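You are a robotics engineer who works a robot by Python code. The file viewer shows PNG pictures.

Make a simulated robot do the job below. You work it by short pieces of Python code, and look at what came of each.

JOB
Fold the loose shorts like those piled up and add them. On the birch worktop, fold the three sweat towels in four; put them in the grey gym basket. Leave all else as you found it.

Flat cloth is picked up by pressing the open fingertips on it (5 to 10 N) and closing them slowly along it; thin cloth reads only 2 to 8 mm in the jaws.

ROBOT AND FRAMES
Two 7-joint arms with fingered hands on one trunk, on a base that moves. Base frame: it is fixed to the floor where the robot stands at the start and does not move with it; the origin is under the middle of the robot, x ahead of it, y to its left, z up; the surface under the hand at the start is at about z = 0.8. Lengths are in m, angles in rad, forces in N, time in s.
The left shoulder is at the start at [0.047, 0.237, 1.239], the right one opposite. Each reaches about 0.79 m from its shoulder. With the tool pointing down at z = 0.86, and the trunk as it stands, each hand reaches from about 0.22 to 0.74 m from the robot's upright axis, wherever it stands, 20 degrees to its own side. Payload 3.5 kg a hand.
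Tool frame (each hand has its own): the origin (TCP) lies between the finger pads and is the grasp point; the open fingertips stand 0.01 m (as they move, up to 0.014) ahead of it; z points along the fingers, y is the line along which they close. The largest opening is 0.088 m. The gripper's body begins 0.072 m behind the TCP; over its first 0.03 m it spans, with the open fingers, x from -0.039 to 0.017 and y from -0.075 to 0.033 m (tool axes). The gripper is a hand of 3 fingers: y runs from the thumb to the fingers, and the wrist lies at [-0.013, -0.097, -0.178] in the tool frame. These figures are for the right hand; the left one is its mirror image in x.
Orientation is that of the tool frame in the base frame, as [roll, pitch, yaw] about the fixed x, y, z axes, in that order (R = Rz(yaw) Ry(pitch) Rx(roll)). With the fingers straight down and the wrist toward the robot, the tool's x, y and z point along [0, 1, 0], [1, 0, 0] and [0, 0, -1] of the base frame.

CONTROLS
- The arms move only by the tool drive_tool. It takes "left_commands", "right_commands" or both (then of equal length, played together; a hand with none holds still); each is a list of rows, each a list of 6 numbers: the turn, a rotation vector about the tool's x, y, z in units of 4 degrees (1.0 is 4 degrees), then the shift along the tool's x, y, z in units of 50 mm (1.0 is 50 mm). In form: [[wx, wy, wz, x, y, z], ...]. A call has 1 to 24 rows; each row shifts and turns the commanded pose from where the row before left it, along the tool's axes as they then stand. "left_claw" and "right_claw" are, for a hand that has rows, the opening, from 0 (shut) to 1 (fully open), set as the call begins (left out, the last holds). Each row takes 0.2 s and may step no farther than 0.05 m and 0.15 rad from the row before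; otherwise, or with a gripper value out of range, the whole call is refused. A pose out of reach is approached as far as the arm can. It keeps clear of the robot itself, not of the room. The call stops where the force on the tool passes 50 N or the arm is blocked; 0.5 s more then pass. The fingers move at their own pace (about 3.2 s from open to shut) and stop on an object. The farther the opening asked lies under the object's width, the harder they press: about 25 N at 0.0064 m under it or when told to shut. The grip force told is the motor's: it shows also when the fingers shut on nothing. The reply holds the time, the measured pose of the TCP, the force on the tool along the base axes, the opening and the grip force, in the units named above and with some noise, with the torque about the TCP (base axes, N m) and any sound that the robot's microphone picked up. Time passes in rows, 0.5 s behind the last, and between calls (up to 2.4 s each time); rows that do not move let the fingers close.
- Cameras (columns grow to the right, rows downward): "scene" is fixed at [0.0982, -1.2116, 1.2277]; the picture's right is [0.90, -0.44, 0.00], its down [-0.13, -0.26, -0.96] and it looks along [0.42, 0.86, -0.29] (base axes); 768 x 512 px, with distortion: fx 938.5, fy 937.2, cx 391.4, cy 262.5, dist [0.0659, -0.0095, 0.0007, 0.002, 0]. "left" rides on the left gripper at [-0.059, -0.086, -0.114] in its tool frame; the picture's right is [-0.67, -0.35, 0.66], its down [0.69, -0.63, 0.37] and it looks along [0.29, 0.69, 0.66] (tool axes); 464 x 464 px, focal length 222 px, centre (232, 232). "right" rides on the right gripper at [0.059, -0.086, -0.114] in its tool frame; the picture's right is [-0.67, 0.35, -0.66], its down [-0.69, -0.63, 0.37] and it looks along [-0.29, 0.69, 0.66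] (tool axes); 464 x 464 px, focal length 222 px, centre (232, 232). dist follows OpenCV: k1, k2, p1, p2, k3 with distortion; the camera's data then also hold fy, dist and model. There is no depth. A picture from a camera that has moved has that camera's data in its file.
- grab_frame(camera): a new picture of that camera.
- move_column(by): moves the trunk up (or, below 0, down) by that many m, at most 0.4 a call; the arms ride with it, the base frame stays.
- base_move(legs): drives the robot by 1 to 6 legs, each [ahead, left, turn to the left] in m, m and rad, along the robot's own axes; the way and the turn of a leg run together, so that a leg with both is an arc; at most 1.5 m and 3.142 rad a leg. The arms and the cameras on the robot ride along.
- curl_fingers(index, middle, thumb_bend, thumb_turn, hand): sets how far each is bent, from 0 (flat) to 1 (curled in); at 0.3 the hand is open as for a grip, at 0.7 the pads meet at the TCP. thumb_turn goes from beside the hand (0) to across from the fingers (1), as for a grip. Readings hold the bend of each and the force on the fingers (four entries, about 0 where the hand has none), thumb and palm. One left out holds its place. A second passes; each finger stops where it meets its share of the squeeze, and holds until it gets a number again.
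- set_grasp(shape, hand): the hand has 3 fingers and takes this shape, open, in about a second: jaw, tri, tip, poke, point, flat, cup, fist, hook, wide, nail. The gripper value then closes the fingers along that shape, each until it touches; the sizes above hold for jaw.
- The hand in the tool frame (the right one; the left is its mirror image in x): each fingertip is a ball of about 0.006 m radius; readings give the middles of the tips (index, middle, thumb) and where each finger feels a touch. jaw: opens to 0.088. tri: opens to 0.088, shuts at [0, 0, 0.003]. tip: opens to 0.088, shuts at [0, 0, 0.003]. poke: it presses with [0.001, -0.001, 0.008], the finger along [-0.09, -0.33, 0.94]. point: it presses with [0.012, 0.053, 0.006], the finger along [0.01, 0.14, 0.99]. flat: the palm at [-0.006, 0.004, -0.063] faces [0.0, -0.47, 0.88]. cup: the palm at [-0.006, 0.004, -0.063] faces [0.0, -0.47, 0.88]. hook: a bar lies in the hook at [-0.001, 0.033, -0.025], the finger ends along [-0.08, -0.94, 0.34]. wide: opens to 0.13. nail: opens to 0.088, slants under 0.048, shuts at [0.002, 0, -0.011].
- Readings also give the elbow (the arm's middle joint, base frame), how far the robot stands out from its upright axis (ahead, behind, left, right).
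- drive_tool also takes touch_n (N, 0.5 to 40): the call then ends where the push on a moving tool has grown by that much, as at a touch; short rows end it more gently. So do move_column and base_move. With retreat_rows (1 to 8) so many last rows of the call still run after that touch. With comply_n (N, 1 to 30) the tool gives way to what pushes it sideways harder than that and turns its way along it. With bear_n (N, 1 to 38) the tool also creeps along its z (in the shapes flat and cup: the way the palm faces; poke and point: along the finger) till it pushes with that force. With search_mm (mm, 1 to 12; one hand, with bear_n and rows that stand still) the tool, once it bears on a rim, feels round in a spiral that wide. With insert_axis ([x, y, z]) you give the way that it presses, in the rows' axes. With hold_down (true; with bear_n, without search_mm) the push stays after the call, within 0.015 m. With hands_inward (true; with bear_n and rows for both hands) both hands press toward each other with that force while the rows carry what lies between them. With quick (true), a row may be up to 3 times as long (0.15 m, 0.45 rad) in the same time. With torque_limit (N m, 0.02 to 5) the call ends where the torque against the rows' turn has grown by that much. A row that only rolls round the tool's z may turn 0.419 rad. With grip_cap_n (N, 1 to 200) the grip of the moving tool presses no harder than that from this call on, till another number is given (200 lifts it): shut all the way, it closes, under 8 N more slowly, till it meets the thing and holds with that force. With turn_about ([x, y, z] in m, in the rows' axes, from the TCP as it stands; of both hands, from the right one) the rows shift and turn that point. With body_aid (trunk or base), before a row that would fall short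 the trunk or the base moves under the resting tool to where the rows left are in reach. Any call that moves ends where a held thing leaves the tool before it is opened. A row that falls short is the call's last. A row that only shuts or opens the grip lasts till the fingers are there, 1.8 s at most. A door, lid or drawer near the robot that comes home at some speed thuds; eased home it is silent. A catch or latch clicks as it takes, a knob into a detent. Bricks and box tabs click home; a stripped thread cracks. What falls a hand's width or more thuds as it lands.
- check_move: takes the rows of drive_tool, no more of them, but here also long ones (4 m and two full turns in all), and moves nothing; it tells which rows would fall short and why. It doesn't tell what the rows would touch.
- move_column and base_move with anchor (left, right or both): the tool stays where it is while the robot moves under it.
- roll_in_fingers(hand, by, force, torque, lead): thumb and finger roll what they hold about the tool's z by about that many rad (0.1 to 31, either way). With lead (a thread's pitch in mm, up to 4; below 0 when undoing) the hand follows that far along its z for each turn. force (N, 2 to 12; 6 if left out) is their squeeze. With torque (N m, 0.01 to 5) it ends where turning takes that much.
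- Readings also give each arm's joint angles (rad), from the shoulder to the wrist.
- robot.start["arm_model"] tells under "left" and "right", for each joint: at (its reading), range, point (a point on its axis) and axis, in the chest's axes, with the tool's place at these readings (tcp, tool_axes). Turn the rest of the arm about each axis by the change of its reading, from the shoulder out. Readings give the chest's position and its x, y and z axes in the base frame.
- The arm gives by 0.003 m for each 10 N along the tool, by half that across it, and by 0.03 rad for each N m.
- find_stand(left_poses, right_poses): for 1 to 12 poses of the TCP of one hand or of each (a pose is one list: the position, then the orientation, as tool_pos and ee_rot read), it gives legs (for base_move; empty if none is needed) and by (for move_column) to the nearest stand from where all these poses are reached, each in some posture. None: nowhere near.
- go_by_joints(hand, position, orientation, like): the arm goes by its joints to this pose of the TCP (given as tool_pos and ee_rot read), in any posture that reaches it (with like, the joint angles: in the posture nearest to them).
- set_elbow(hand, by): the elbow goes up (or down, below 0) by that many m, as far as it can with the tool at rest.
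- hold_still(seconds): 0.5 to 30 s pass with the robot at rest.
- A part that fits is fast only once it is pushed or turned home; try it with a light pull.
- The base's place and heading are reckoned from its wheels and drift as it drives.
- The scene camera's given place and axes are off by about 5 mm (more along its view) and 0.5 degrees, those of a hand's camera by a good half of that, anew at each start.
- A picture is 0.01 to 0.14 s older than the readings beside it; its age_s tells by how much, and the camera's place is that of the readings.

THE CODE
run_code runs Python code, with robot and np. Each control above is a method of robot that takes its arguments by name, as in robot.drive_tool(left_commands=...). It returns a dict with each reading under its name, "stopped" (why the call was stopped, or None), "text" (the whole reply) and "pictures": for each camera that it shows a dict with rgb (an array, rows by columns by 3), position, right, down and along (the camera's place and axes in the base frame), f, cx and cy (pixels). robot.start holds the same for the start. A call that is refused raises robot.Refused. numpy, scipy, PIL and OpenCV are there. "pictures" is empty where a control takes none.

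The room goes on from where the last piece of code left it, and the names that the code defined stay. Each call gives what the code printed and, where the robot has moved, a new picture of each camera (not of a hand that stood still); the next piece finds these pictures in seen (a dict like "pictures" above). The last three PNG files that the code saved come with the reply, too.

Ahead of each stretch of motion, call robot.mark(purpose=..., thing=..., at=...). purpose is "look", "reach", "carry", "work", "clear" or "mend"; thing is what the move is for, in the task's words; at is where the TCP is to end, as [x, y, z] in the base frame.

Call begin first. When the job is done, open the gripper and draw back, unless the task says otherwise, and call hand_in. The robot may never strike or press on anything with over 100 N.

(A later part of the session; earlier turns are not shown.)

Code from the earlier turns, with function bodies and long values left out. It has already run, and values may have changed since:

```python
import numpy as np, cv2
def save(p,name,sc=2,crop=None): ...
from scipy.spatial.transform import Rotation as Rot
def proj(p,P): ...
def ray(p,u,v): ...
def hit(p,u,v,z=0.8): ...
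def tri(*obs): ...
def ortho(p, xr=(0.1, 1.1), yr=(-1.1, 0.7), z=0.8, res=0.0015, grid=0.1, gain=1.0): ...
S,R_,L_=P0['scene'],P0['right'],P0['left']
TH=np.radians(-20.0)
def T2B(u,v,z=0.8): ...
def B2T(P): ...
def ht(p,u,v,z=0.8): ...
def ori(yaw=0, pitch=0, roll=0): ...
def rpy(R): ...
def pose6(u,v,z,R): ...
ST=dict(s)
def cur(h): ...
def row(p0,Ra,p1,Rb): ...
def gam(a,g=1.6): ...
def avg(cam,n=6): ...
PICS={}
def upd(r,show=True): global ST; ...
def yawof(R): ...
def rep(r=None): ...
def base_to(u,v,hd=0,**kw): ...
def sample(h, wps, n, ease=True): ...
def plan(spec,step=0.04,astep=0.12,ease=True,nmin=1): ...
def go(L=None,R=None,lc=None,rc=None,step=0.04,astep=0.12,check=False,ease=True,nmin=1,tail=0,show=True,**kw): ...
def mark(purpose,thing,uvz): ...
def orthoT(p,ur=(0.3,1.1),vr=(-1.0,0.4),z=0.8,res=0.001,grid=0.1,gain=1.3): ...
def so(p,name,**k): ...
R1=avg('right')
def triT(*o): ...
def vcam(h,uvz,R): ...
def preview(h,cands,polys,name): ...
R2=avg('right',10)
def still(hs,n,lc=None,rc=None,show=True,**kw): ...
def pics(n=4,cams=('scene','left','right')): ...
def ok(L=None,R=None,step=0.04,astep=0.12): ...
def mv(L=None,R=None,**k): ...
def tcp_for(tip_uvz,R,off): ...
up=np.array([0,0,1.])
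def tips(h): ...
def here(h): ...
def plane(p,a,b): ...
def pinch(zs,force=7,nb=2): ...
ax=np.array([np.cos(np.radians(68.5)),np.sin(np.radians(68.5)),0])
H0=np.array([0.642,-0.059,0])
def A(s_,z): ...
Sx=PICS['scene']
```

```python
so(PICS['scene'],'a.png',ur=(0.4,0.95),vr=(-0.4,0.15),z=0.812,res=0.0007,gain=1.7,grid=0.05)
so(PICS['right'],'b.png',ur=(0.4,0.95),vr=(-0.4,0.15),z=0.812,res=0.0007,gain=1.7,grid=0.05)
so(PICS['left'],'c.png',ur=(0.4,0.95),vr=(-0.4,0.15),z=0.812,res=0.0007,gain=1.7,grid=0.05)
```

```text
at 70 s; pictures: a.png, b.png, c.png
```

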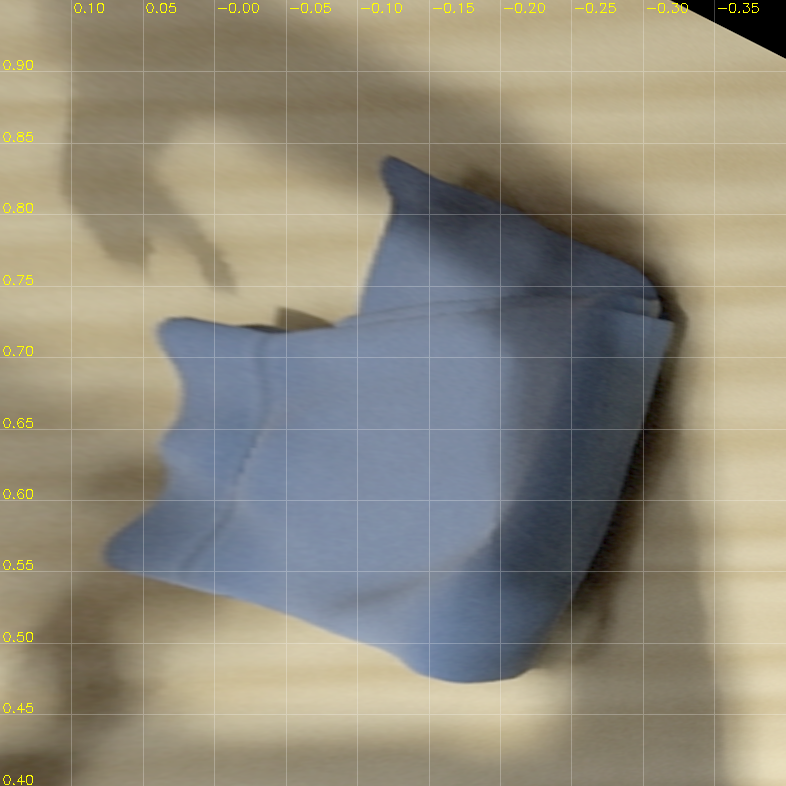

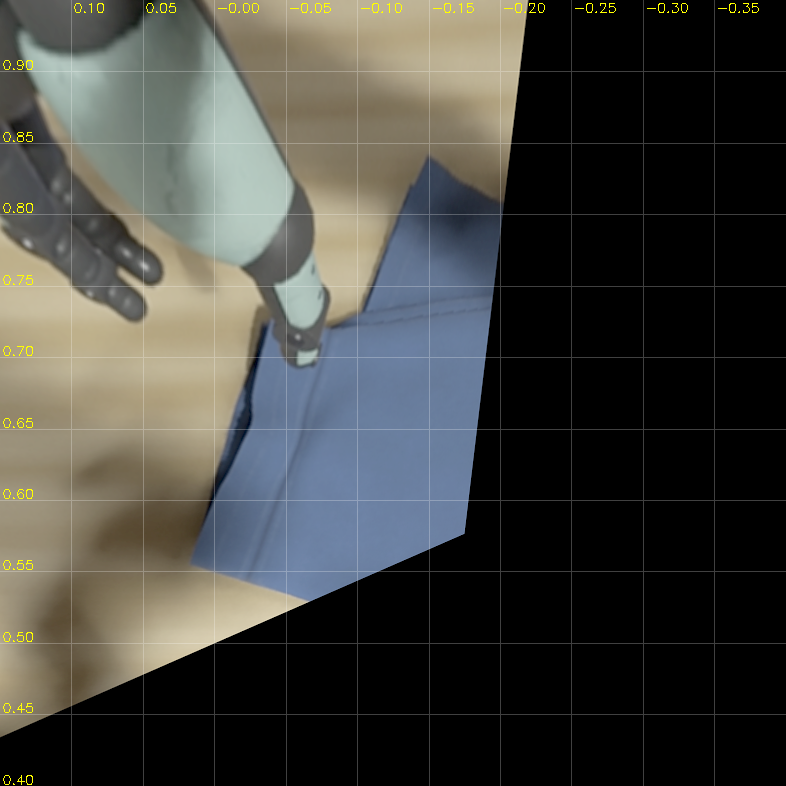

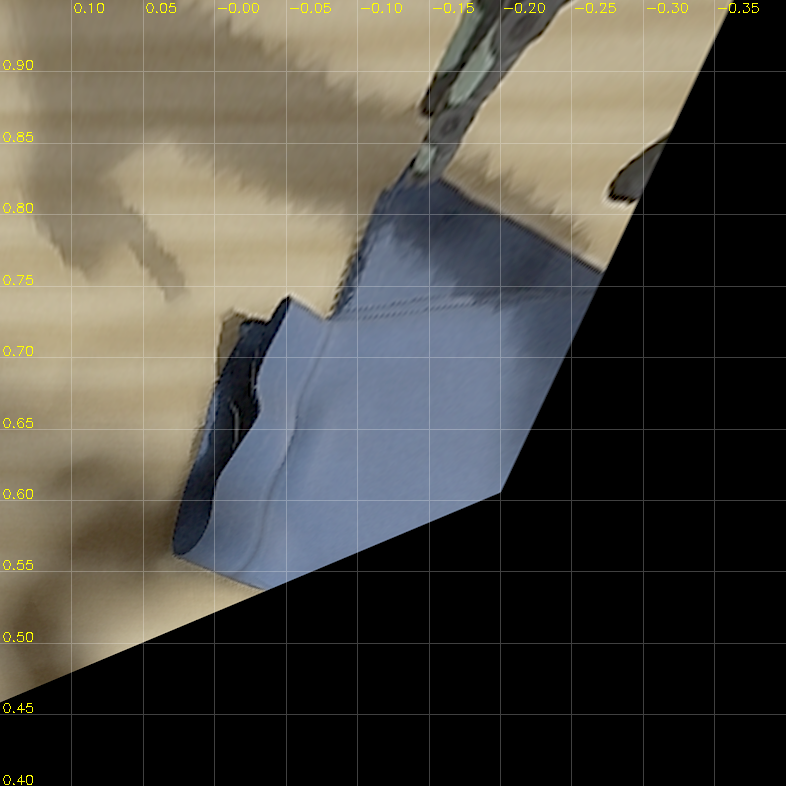

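```python
def base_now():
    x,y,a=ST['robot x, y, heading']; b=B2T([x,y,0]); return b[0],b[1],np.degrees(a-TH)
def virt(wps,stand):
    # poses as they would lie relative to the present base if the base stood at stand
    u0,v0,h0=base_now(); Q=Rot.from_euler('z',np.radians(h0-stand[2])).as_matrix()
    return [(Q@(np.array(p,float)-(stand[0],stand[1],0))+(u0,v0,0),Q@R) for p,R in wps]
lat=np.array([ax[1],-ax[0],0])
GL=H0-0.185*ax-0.072*lat; GR=H0-0.185*ax+0.128*lat; print(GL,GR)
Rg=ori(68.5,7)
for st in [base_now(),(0.11,-0.25,10),(0.11,-0.33,15),(0.1,-0.35,25),(0.1,-0.45,30)]:
    Lw=[(GL+0.93*up+0.1*ax-0.03*lat,ori(40)),(GL+0.87*up,Rg),(GL+0.82*up,Rg),(GL+0.95*up+0.04*ax,Rg),(GL+1.1*up+0.15*ax,Rg)]
    Rw=[(GR+0.93*up+0.02*ax,ori(68)),(GR+0.87*up,Rg),(GR+0.82*up,Rg),(GR+0.95*up+0.04*ax,Rg),(GR+1.1*up+0.15*ax,Rg)]
    print(st,ok(virt(Lw,st),virt(Rw,st)))
```

```text
[ 0.50720721 -0.20473916  0.        ] [ 0.69329072 -0.27803941  0.        ]
CHECK: left hand would fall short: row 6, 7, 8, 9, 10, 11 (row 6: the arm would meet the robot's body; short by 0.042 m and 0.14 rad; another posture of the arm reaches the last pose; with body_aid the robot looks for a place from which the rows are in reach)
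(np.float64(0.11822363973857192), np.float64(-0.13681615769697805), np.float64(-0.1681143886049769)) False
CHECK: left hand would fall short: row 11, 12, 13, 14, 15 (row 11: the arm would meet the robot's body; short by 0.008 m and 0.035 rad; another posture of the arm reaches the last pose; with body_aid the robot looks for a place from which the rows are in reach)
(0.11, -0.25, 10) False
CHECK: left hand would fall short: row 11, 12, 13, 14 (row 11: the arm would meet the robot's body; short by 0.013 m and 0.052 rad; another posture of the arm reaches the last pose; with body_aid the robot looks for a place from which the rows are in reach)
(0.11, -0.33, 15) False
CHECK: left hand would fall short: row 7, 8, 9, 10 (row 7: the arm would meet the robot's body; short by 0.026 m and 0.105 rad; the last pose is in reach with the trunk moved by -0.05 m; with body_aid the robot looks for a place from which the rows are in reach)
(0.1, -0.35, 25) False
CHECK: left hand would fall short: row 14, 15 (row 14: the arm would meet the robot's body; short by 0.008 m and 0.017 rad; the last pose is in reach with the trunk moved by -0.05 m; with body_aid the robot looks for a place from which the rows are in reach)
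(0.1, -0.45, 30) False
at 70 s; pictures: scene
```

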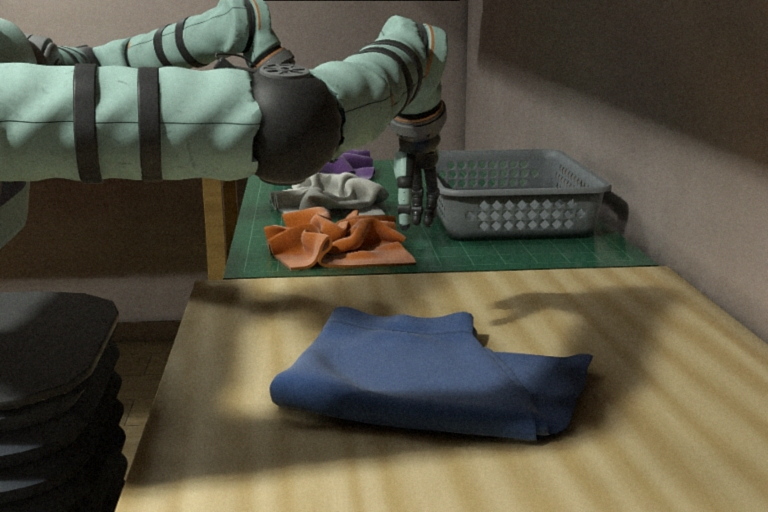

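```python
for yl in (68.5,58):
  for st in [(0.11,-0.33,15),(0.11,-0.40,25),(0.1,-0.45,30),(0.1,-0.48,38),(0.08,-0.52,40)]:
    Rl=ori(yl,7)
    Lw=[(GL+0.93*up+0.1*ax-0.06*lat,ori(40)),(GL+0.87*up,Rl),(GL+0.82*up,Rl),(GL+0.95*up+0.04*ax,Rl),(GL+1.1*up+0.12*ax,Rl)]
    Rw=[(GR+0.93*up+0.02*ax,ori(68)),(GR+0.87*up,Rg),(GR+0.82*up,Rg),(GR+0.95*up+0.04*ax,Rg),(GR+1.1*up+0.12*ax,Rg)]
    print(yl,st,ok(virt(Lw,st),virt(Rw,st)))
```

```text
CHECK: left hand would fall short: row 11, 12, 13 (row 11: the arm would meet the robot's body; short by 0.027 m and 0.105 rad; the last pose is in reach with the trunk moved by -0.05 m; with body_aid the robot looks for a place from which the rows are in reach)
68.5 (0.11, -0.33, 15) False
CHECK: left hand would fall short: row 12, 13, 14 (row 12: the arm would meet the robot's body; short by 0.011 m and 0.052 rad; the last pose is in reach with the trunk moved by -0.05 m; with body_aid the robot looks for a place from which the rows are in reach)
68.5 (0.11, -0.4, 25) False
CHECK: left hand would fall short: row 14, 15 (row 14: the arm would meet the robot's body; short by 0.011 m and 0.017 rad; the last pose is in reach with the trunk moved by -0.1 m; with body_aid the robot looks for a place from which the rows are in reach)
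68.5 (0.1, -0.45, 30) False
68.5 (0.1, -0.48, 38) True
68.5 (0.08, -0.52, 40) True
CHECK: left hand would fall short: row 10, 11, 12 (row 10: the arm would meet the robot's body; short by 0.02 m and 0.052 rad; another posture of the arm reaches the last pose; with body_aid the robot looks for a place from which the rows are in reach)
58 (0.11, -0.33, 15) False
CHECK: left hand would fall short: row 12, 13 (row 12: the arm would meet the robot's body; short by 0.027 m and 0.052 rad; the last pose is in reach with the trunk moved by -0.05 m; with body_aid the robot looks for a place from which the rows are in reach)
58 (0.11, -0.4, 25) False
58 (0.1, -0.45, 30) True
58 (0.1, -0.48, 38) True
58 (0.08, -0.52, 40) True
at 70 s; pictures: scene
```

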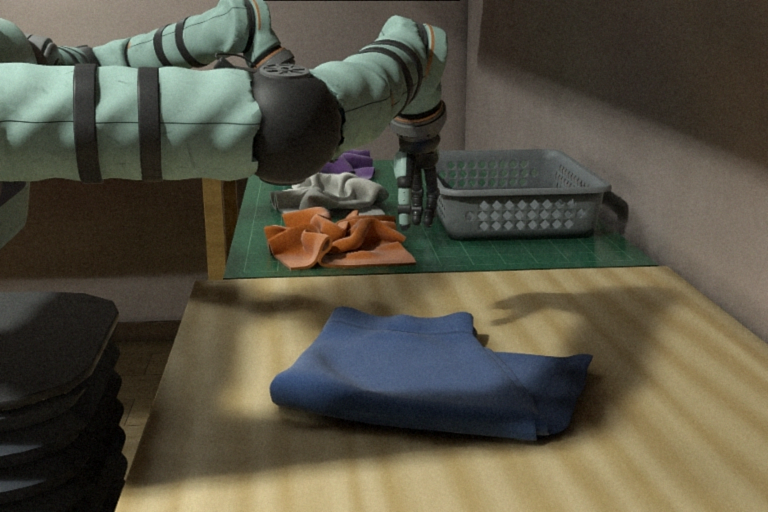

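```python
mark('reach','folded shorts',GR+0.82*up)
r=base_to(0.09,-0.48,38)
Rl=ori(65,7)
Lw=[(GL+0.94*up+0.08*ax-0.07*lat,ori(45)),(GL+0.865*up,Rl)]
Rw=[(GR+0.93*up+0.03*ax,ori(75)),(GR+0.865*up,Rg)]
r=mv(L=Lw,R=Rw,lc=0.62,rc=0.62)
pics()
so(PICS['right'],'a.png',ur=(0.4,0.95),vr=(-0.4,0.15),z=0.815,res=0.0007,gain=1.7,grid=0.05)
so(PICS['left'],'b.png',ur=(0.4,0.95),vr=(-0.4,0.15),z=0.815,res=0.0007,gain=1.7,grid=0.05)
print(tips('left'),tips('right'))
```

```text
l uvz [0.1945 0.0717 0.9812] yaw 19 zdir [-0.  0. -1.] F [-0.1  0.8  1.1] open 0.053 grip 0.1 elb [-0.17 -0.    1.08]
r uvz [ 0.4493 -0.0698  0.9509] yaw 104 zdir [ 0.04 -0.17 -0.99] F [0.7 0.6 1.1] open 0.0535 grip 0.0 elb [ 0.53 -0.41  1.11]
base [ 0.09  -0.482  0.   ] 37.9
l uvz [ 0.507 -0.205  0.864] yaw 65 zdir [ 0.05  0.11 -0.99] F [0.1 1.4 3. ] open 0.0542 grip 0.0 elb [ 0.26 -0.09  1.05]
r uvz [ 0.6929 -0.2775  0.8642] yaw 69 zdir [ 0.04  0.11 -0.99] F [ 0.6 -0.8  1. ] open 0.0547 grip 0.1 elb [ 0.59 -0.67  1.05]
[[ 0.5252 -0.1762  0.8636]
 [ 0.5124 -0.1714  0.865 ]
 [ 0.4925 -0.2351  0.8565]] [[ 0.7004 -0.2451  0.8653]
 [ 0.7135 -0.2503  0.8645]
 [ 0.6806 -0.3089  0.8575]]
at 77 s; pictures: scene, right, left, a.png, b.png
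```

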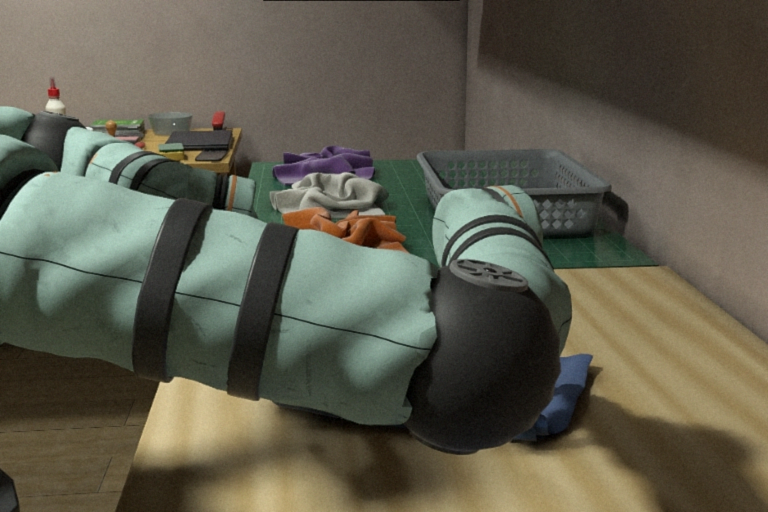

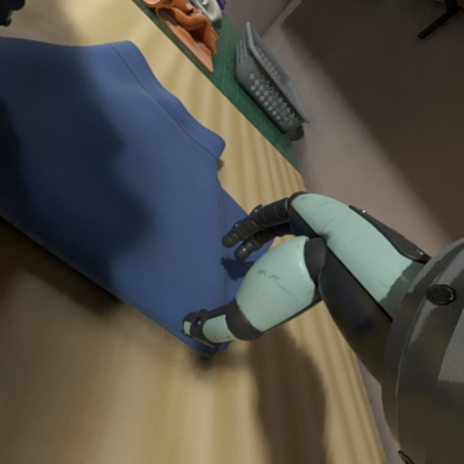

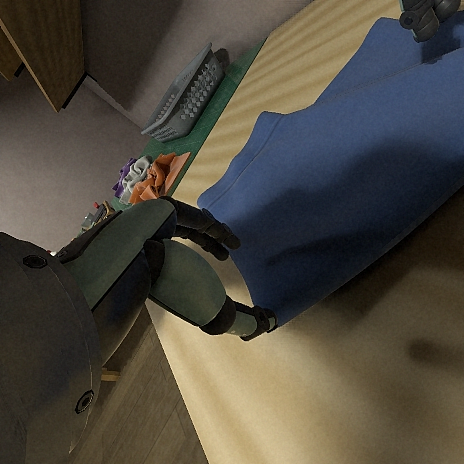

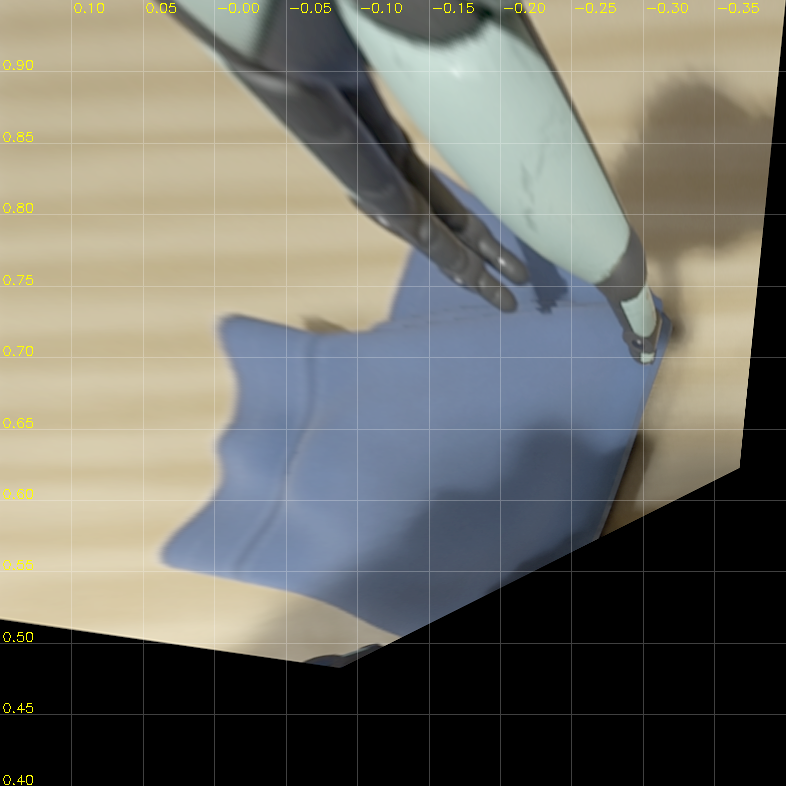

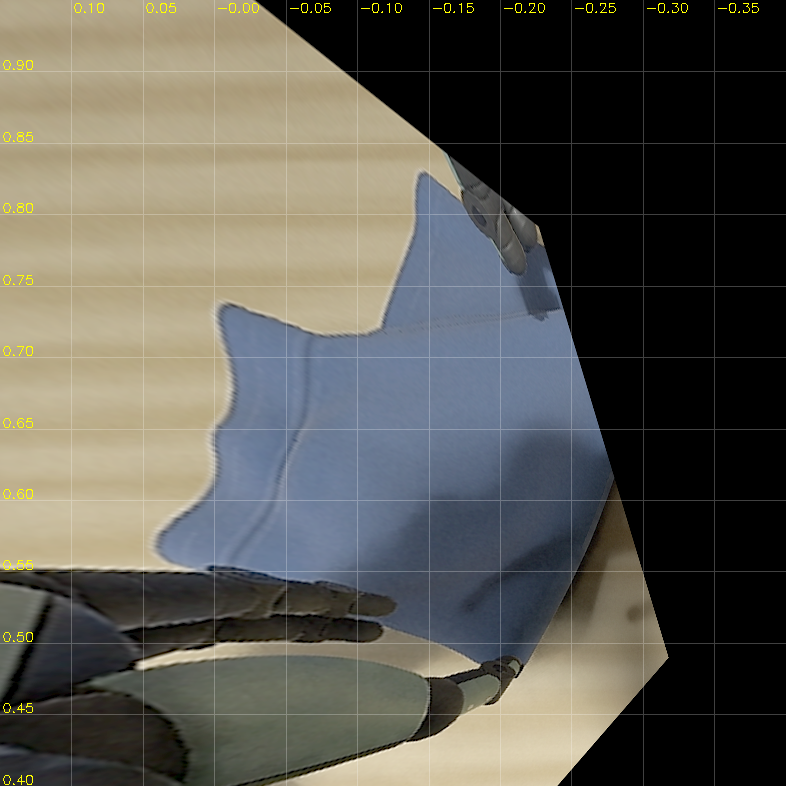

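```python
pL=here('left')+0.007*lat+0.001*ax; pR=here('right')-0.004*ax-0.003*lat
pL[2]=0.8145;pR[2]=0.8145
mark('reach','folded shorts',pR)
pinch({'left':tuple(pL),'right':tuple(pR)})
pics()
save(gam(PICS['left']['rgb'],1.9),'b.png',3,(160,120,464,400))
save(gam(PICS['right']['rgb'],1.7),'c.png',3,(0,120,304,400))
print(ST['left_fingertips'],ST['right_fingertips'])
```

```text
fz [3.2, 2.9] [np.float64(0.8154), np.float64(0.8155)]
fz [5.8, 6.1] [np.float64(0.8139), np.float64(0.8141)]
l uvz [ 0.514  -0.2069  0.8156] yaw 65 zdir [ 0.06  0.12 -0.99] F [ 2.1 -0.5  7. ] open 0.0134 grip 24.8 elb [ 0.26 -0.1   1.01]
r uvz [ 0.6883 -0.2789  0.8164] yaw 69 zdir [ 0.05  0.12 -0.99] F [1.2 3.3 9.1] open 0.0132 grip 25.0 elb [ 0.58 -0.67  1.02]
t 82.9
[[-0.0015, 0.0122, 0.0016], [0.0094, 0.014, 0.0016], [0.0006, -0.0043, -0.0004]] [[0.0033, 0.012, 0.003], [-0.0087, 0.0134, 0.0009], [0.0008, -0.0041, -0.0003]]
at 84 s; pictures: scene, right, left, b.png, c.png
```

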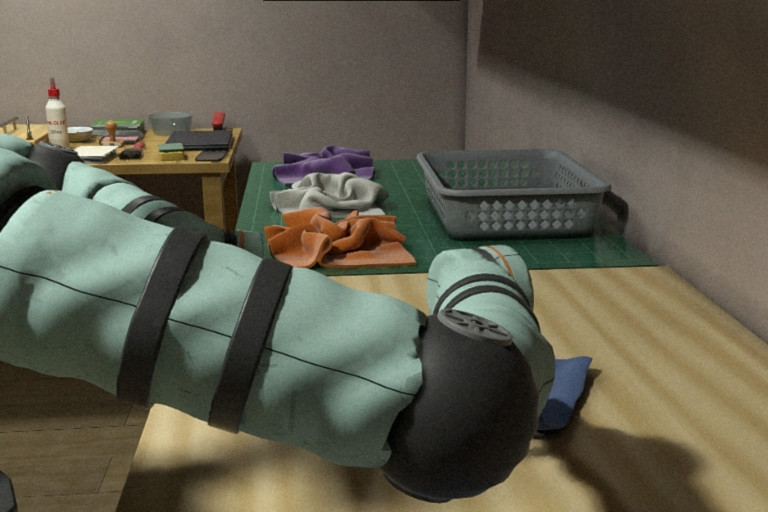

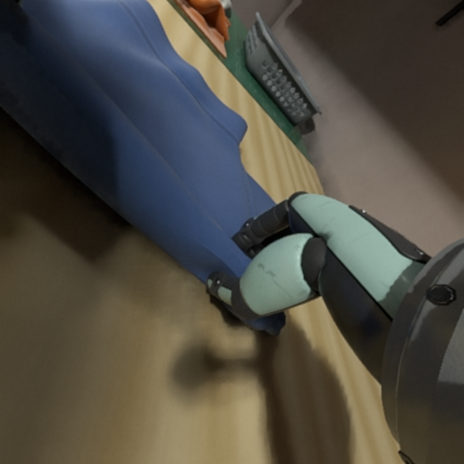

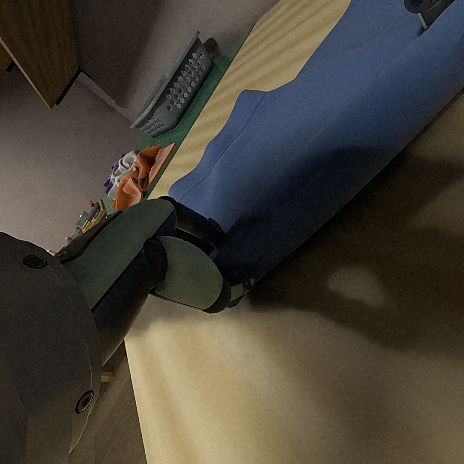

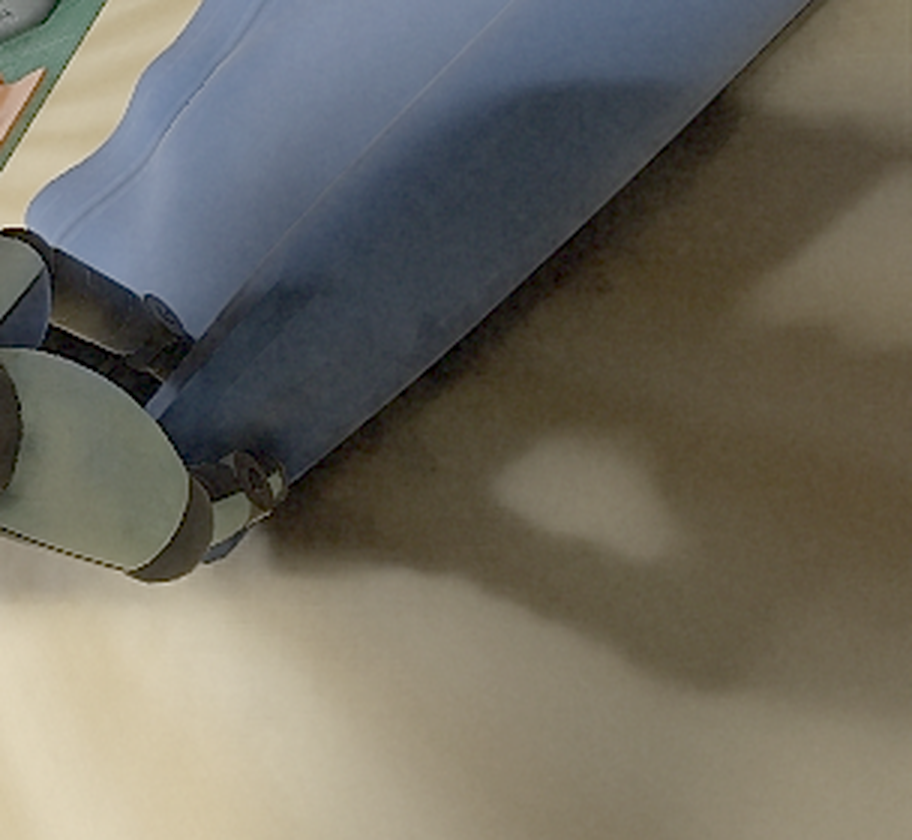

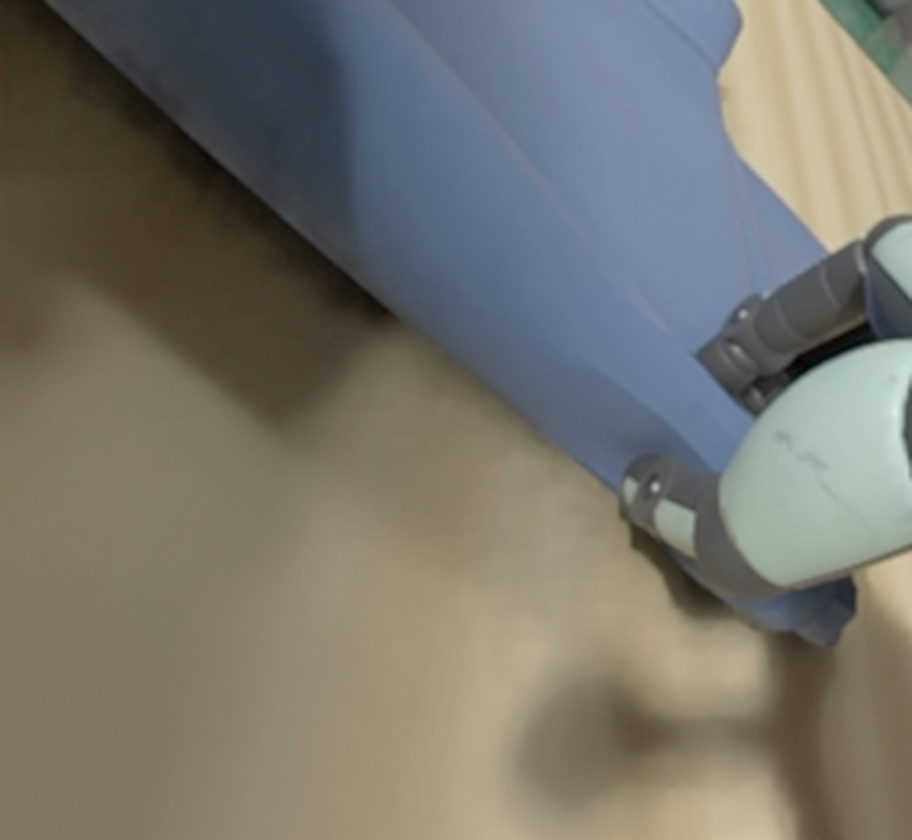

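```python
pL,pR=here('left'),here('right'); RL,RR=cur('left')[1],cur('right')[1]
mark('carry','folded shorts',pR+0.10*ax+0.275*up)
r=mv(L=[(pL+0.06*up+0.008*ax,RL),(pL+0.17*up+0.06*ax,RL),(pL+0.275*up+0.10*ax,RL)],R=[(pR+0.06*up+0.008*ax,RR),(pR+0.17*up+0.06*ax,RR),(pR+0.275*up+0.10*ax,RR)],step=0.025)
pics()
save(gam(PICS['scene']['rgb'],1.5),'a.png',2.5,(220,60,700,460))
```

```text
l uvz [ 0.5529 -0.1124  1.0872] yaw 65 zdir [ 0.05  0.11 -0.99] F [0.9 0.4 0.4] open 0.0089 grip 25.2 elb [ 0.25 -0.06  1.19]
r uvz [ 0.7264 -0.1845  1.0874] yaw 69 zdir [ 0.04  0.11 -0.99] F [ 0.4  0.3 -1.5] open 0.0091 grip 25.1 elb [ 0.6  -0.55  1.15]
at 88 s; pictures: scene, right, left, a.png
```

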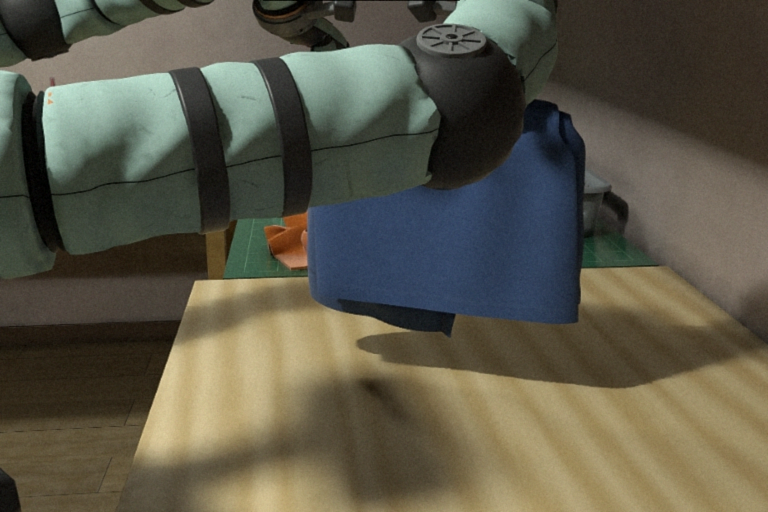

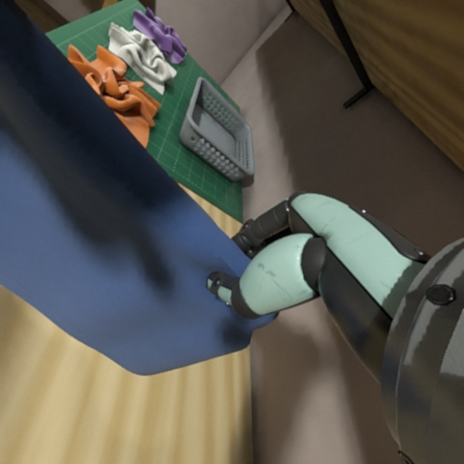

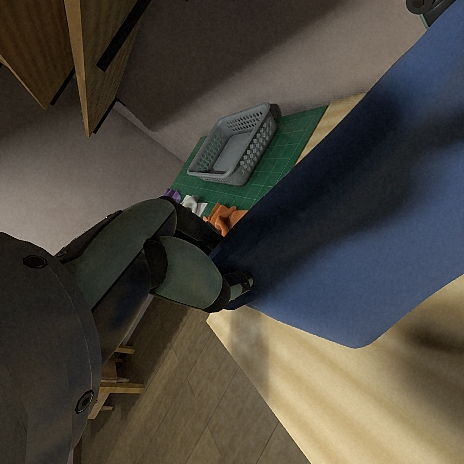

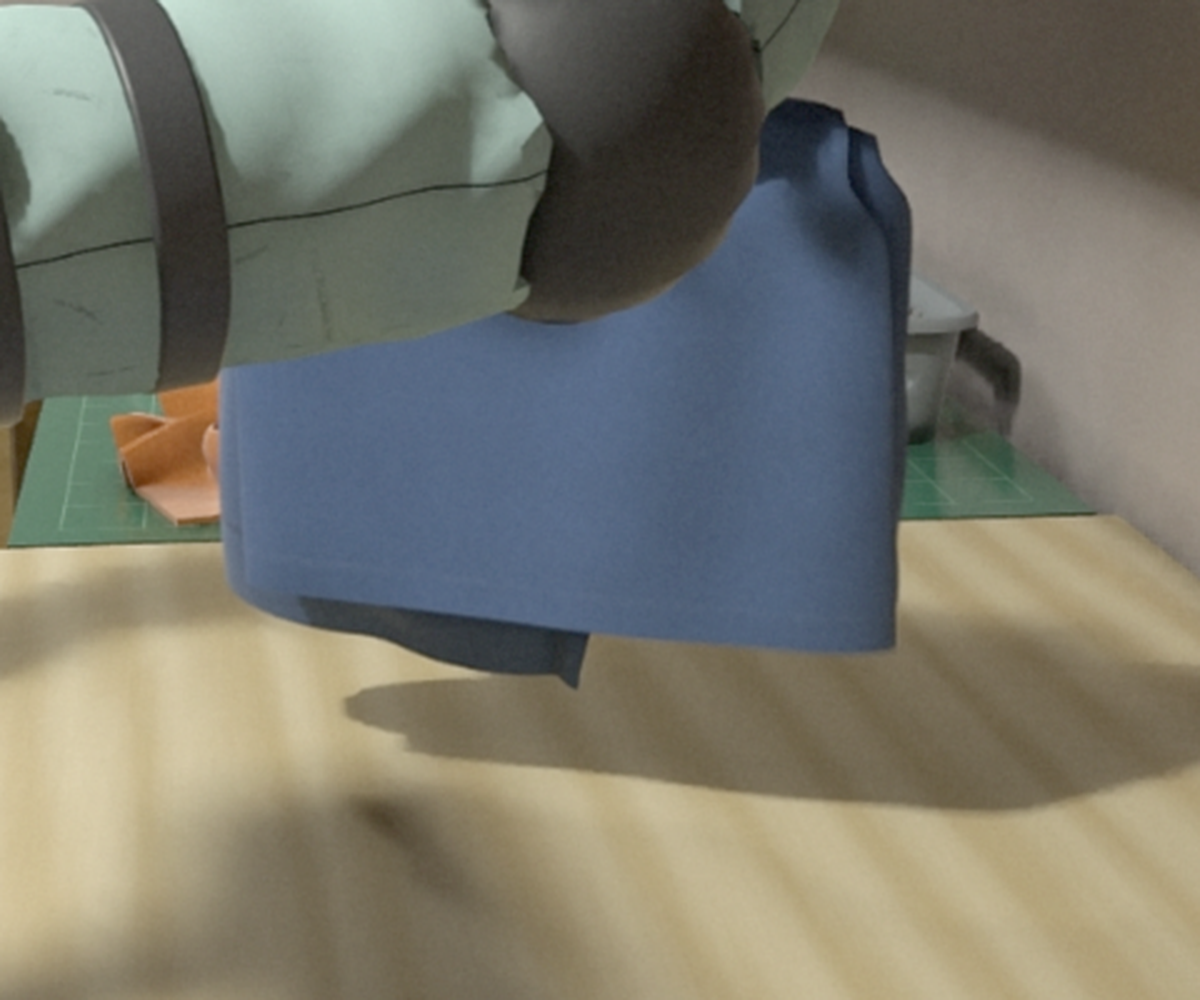

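```python
Sx,Lx,Rx=PICS['scene'],PICS['left'],PICS['right']
def hitplane(p,u,v,P,n):
    o,d=ray(p,u,v);o=B2T(o);d=B2T(d);return (o+d*((np.array(P)-o)@n)/(d@n)).round(3)
for q in [(450,337),(578,322),(315,301),(400,326)]:
    X=hitplane(Sx,*q,here('right'),ax);print(q,X,'lat from left TCP',(X-here('left'))@lat)
print('bracket low',triT((Rx,345,107),(L_,62,62)),'bracket corner',triT((Rx,371,87),(L_,27,37)))
save(gam(Lx['rgb'],2),'a.png',4,(0,0,230,200));save(gam(Rx['rgb'],2),'b.png',4,(234,0,464,260))
# shelf front edge: a line along V seen by the left camera
o,d1=ray(Lx,88,137);_,d2=ray(Lx,67,0);n=B2T(np.cross(d1,d2));n/=np.linalg.norm(n);o=B2T(o);print(o,n)
for z in (1.3,1.35,1.4,1.45): print(z,'front edge U',o[0]-n[2]*(z-o[2])/n[0])
```

```text
(450, 337) [ 0.668 -0.162  0.856] lat from left TCP 0.1252954086605618
(578, 322) [ 0.794 -0.211  0.887] lat from left TCP 0.2604865823357875
(315, 301) [ 0.524 -0.105  0.883] lat from left TCP -0.029575291052134713
(400, 326) [ 0.616 -0.141  0.863] lat from left TCP 0.06921716936428622
bracket low (array([1.0683, 0.4281, 1.2081]), [0.0011, 0.0011]) bracket corner (array([1.072 , 0.4329, 1.2792]), [0.0024, 0.0024])
[ 0.56446424 -0.2272465   1.1897    ] [ 0.56908413 -0.00699333 -0.82224956]
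1.3 front edge U 0.7238328137504342
1.35 front edge U 0.7960760476781026
1.4 front edge U 0.8683192816057708
1.45 front edge U 0.9405625155334392
at 88 s; pictures: a.png, b.png
```

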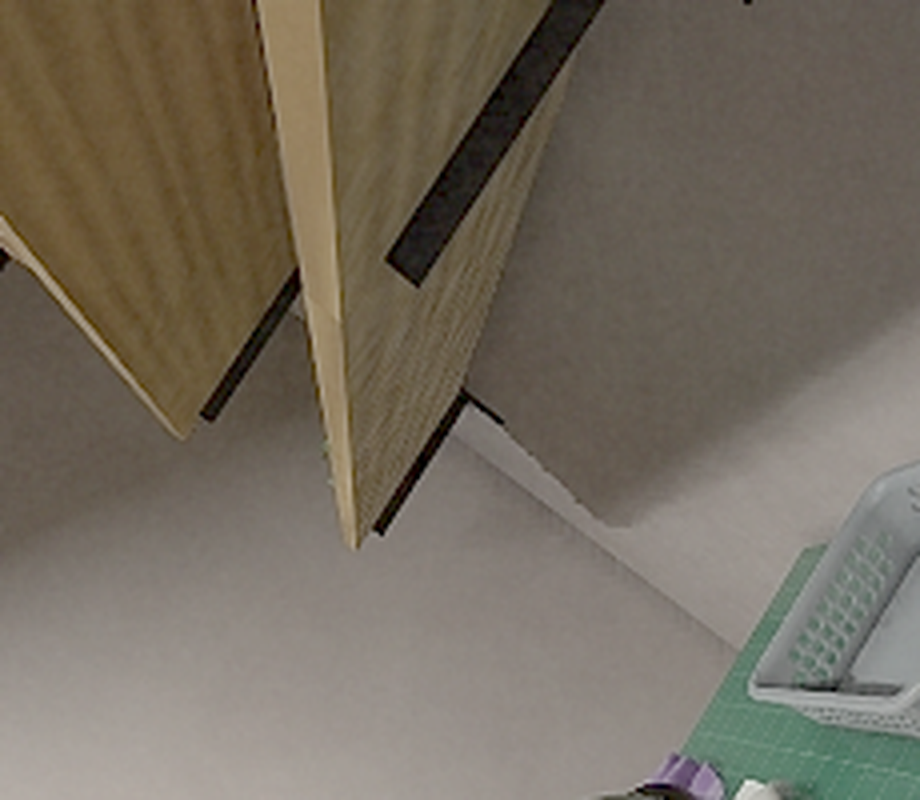

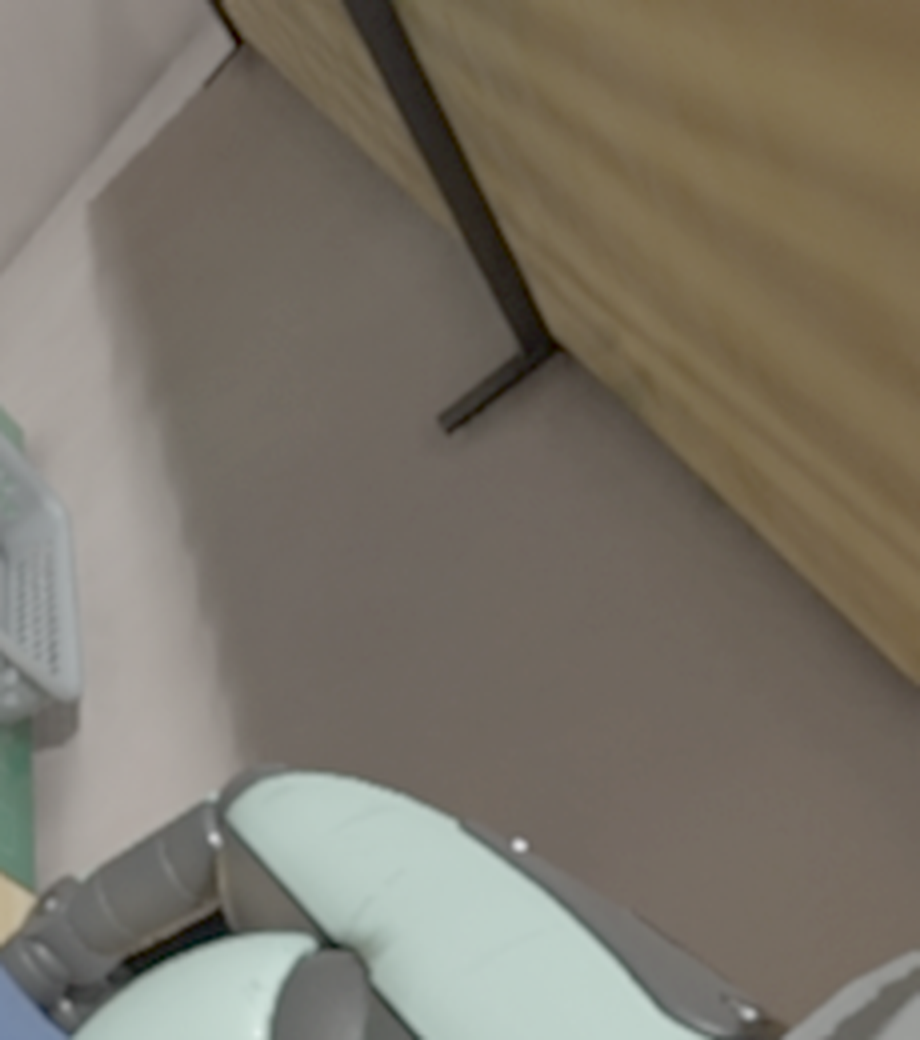

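```python
wall=((1.07,0,0),np.array([1.,0,0]))
print('left bracket',hitplane(Lx,116.5,99,*wall),hitplane(Rx,293,11,*wall))
c45=vcam('right',(0.7265,-0.2081,0.8331),ori(-19,24.3))
print('right bracket foot',hitplane(c45,446,203,*wall))
print('shadow corner',hitplane(R1,405,188,*wall),hitplane(R2,264,33,*wall),'left shadow corner',hitplane(Rx,257,51,*wall))
print('shelf left front corner',hitplane(Lx,89,137,(0,0,1.29),up),'bracket tip',hitplane(Lx,101,68,(0,0.431,0),np.array([0,1.,0])))
print('shelf/wall line',hitplane(Rx,463,171,*wall),hitplane(Rx,375,87,*wall))
AM=robot.start['arm_model']
def fk(h,q=None):
    m=AM[h]; q=np.array(ST[h+'_joint angles'] if q is None else q); Rm=np.eye(3);t=np.zeros(3);pts=[]
    for i in range(7):
        P=Rm@np.array(m['point'][i])+t; a=Rm@np.array(m['axis'][i]); pts.append(P)
        Q=Rot.from_rotvec(a/np.linalg.norm(a)*(q[i]-m['at'][i])).as_matrix(); Rm=Q@Rm; t=Q@(t-P)+P
    pts.append(Rm@np.array(m['tcp'])+t)
    C=np.array(ST['chest axes']).T; return np.array([B2T(C@p+ST['chest position']) for p in pts])
print(fk('right').round(3));print(fk('left').round(3))
```

```text
left bracket [1.07  1.666 1.276] [1.07  1.67  1.271]
right bracket foot [ 1.07  -0.844  1.212]
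shadow corner [ 1.07  -0.889  1.005] [ 1.07  -0.893  0.992] left shadow corner [1.07  1.723 0.981]
shelf left front corner [0.743 1.65  1.29 ] bracket tip [0.775 0.431 1.274]
shelf/wall line [1.07  0.052 1.29 ] [1.07  0.418 1.287]
[[ 0.249 -0.578  1.11 ]
 [ 0.305 -0.612  1.126]
 [ 0.394 -0.601  1.131]
 [ 0.599 -0.551  1.154]
 [ 0.648 -0.474  1.185]
 [ 0.692 -0.298  1.255]
 [ 0.706 -0.263  1.216]
 [ 0.723 -0.184  1.091]]
[[ 0.036 -0.305  1.11 ]
 [ 0.018 -0.243  1.131]
 [ 0.083 -0.183  1.147]
 [ 0.253 -0.062  1.189]
 [ 0.34  -0.095  1.213]
 [ 0.488 -0.213  1.254]
 [ 0.505 -0.179  1.215]
 [ 0.55  -0.112  1.089]]
at 88 s; pictures: none, as the robot has not moved
```

```python
pL,pR=here('left'),here('right'); RL,RR=cur('left')[1],cur('right')[1]
d=np.array([-0.095,-0.03,-0.003])
mark('carry','folded shorts',pR+d)
r=mv(L=[(pL+d,RL)],R=[(pR+d,RR)],step=0.03)
print(fk('right')[5].round(3),fk('left')[5].round(3))
sep=np.linalg.norm((here('left')-here('right'))[:2]); print(sep)
lay=[(0.745,1.072),(0.70,1.035),(0.64,0.985),(0.57,0.915),(0.52,0.86),(0.51,0.845)]
for st in [(0.11,-0.33,-20),(0.11,-0.36,-25),(0.11,-0.33,-28),(0.11,-0.40,-20)]:
    Lw=[((u,-0.565,z),ori(-3,12)) for u,z in lay];Rw=[((u,-0.565-sep,z),ori(0,12)) for u,z in lay]
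    print(st,ok(virt(Lw,st),virt(Rw,st)))
```

```text
l uvz [ 0.4571 -0.1415  1.0834] yaw 65 zdir [ 0.05  0.11 -0.99] F [-0.1  0.3 -1. ] open 0.0086 grip 25.3 elb [ 0.19 -0.04  1.27]
r uvz [ 0.6321 -0.2132  1.0836] yaw 69 zdir [ 0.04  0.11 -0.99] F [ 1.2  0.5 -0.9] open 0.0091 grip 24.6 elb [ 0.6  -0.6   1.16]
[ 0.598 -0.327  1.251] [ 0.393 -0.242  1.25 ]
0.18915559732664533
(0.11, -0.33, -20) True
CHECK: left hand would fall short: row 18, 19, 20 (row 18: the arm would meet the robot's body; short by 0.004 m and 0.0 rad; another posture of the arm reaches the last pose; with body_aid the robot looks for a place from which the rows are in reach)
(0.11, -0.36, -25) False
CHECK: left hand would fall short: row 20, 21 (row 20: the arm would meet the robot's body; short by 0.019 m and 0.0 rad; another posture of the arm reaches the last pose; with body_aid the robot looks for a place from which the rows are in reach)
(0.11, -0.33, -28) False
CHECK: left hand would fall short: row 17, 18, 19 (row 17: joint 7 at its end (1 is at the shoulder); short by 0.015 m and 0.0 rad; another posture of the arm reaches the last pose; with body_aid the robot looks for a place from which the rows are in reach)
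(0.11, -0.4, -20) False
at 89 s; pictures: scene, right, left
```

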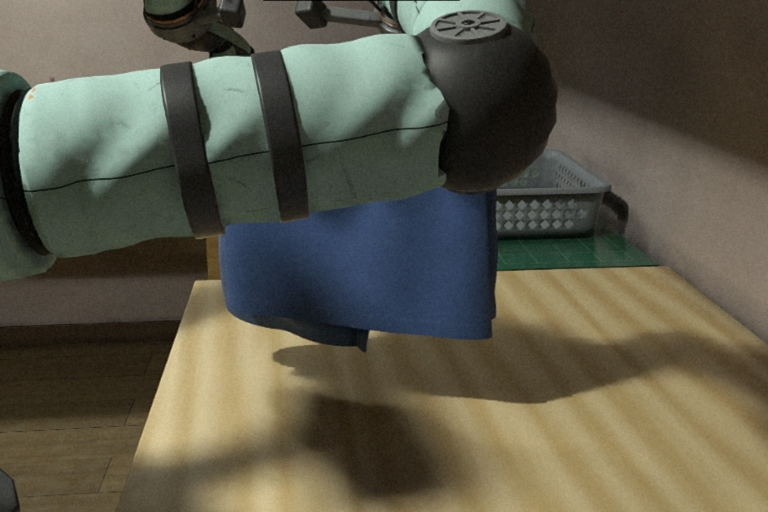

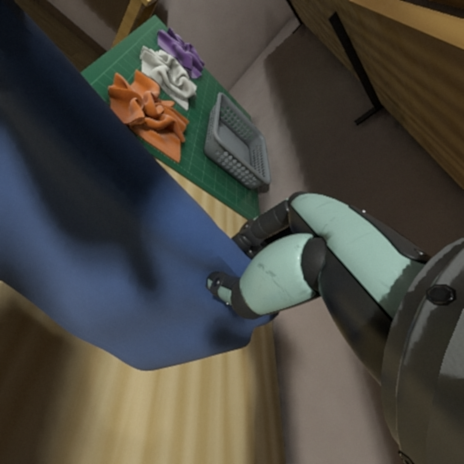

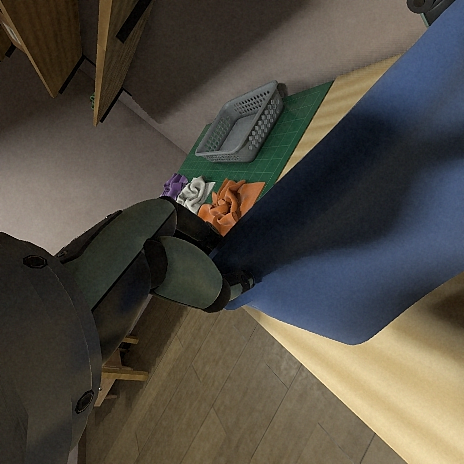

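```python
mark('carry','folded shorts',(0.55,-0.65,1.083))
r=base_to(0.11,-0.33,-20)
pics()
so(PICS['right'],'a.png',ur=(0.3,0.9),vr=(-0.95,-0.35),z=0.82,res=0.0007,gain=1.7,grid=0.05)
so(PICS['left'],'b.png',ur=(0.3,0.9),vr=(-0.95,-0.35),z=0.82,res=0.0007,gain=1.7,grid=0.05)
print(fk('right').round(3))
```

```text
l uvz [ 0.5965 -0.4641  1.0835] yaw 7 zdir [ 0.12  0.02 -0.99] F [0.2 1.9 1. ] open 0.0082 grip 25.3 elb [ 0.54 -0.18  1.27]
r uvz [ 0.6281 -0.6503  1.0836] yaw 11 zdir [ 0.12  0.02 -0.99] F [ 1.8  0.5 -0.3] open 0.0086 grip 24.8 elb [ 0.28 -0.83  1.16]
base [ 0.116 -0.335  0.   ] -20.2
[[ 0.116 -0.517  1.11 ]
 [ 0.116 -0.583  1.126]
 [ 0.16  -0.662  1.134]
 [ 0.285 -0.831  1.162]
 [ 0.369 -0.799  1.194]
 [ 0.513 -0.682  1.251]
 [ 0.551 -0.675  1.212]
 [ 0.627 -0.647  1.087]]
at 93 s; pictures: scene, right, left, a.png, b.png
```

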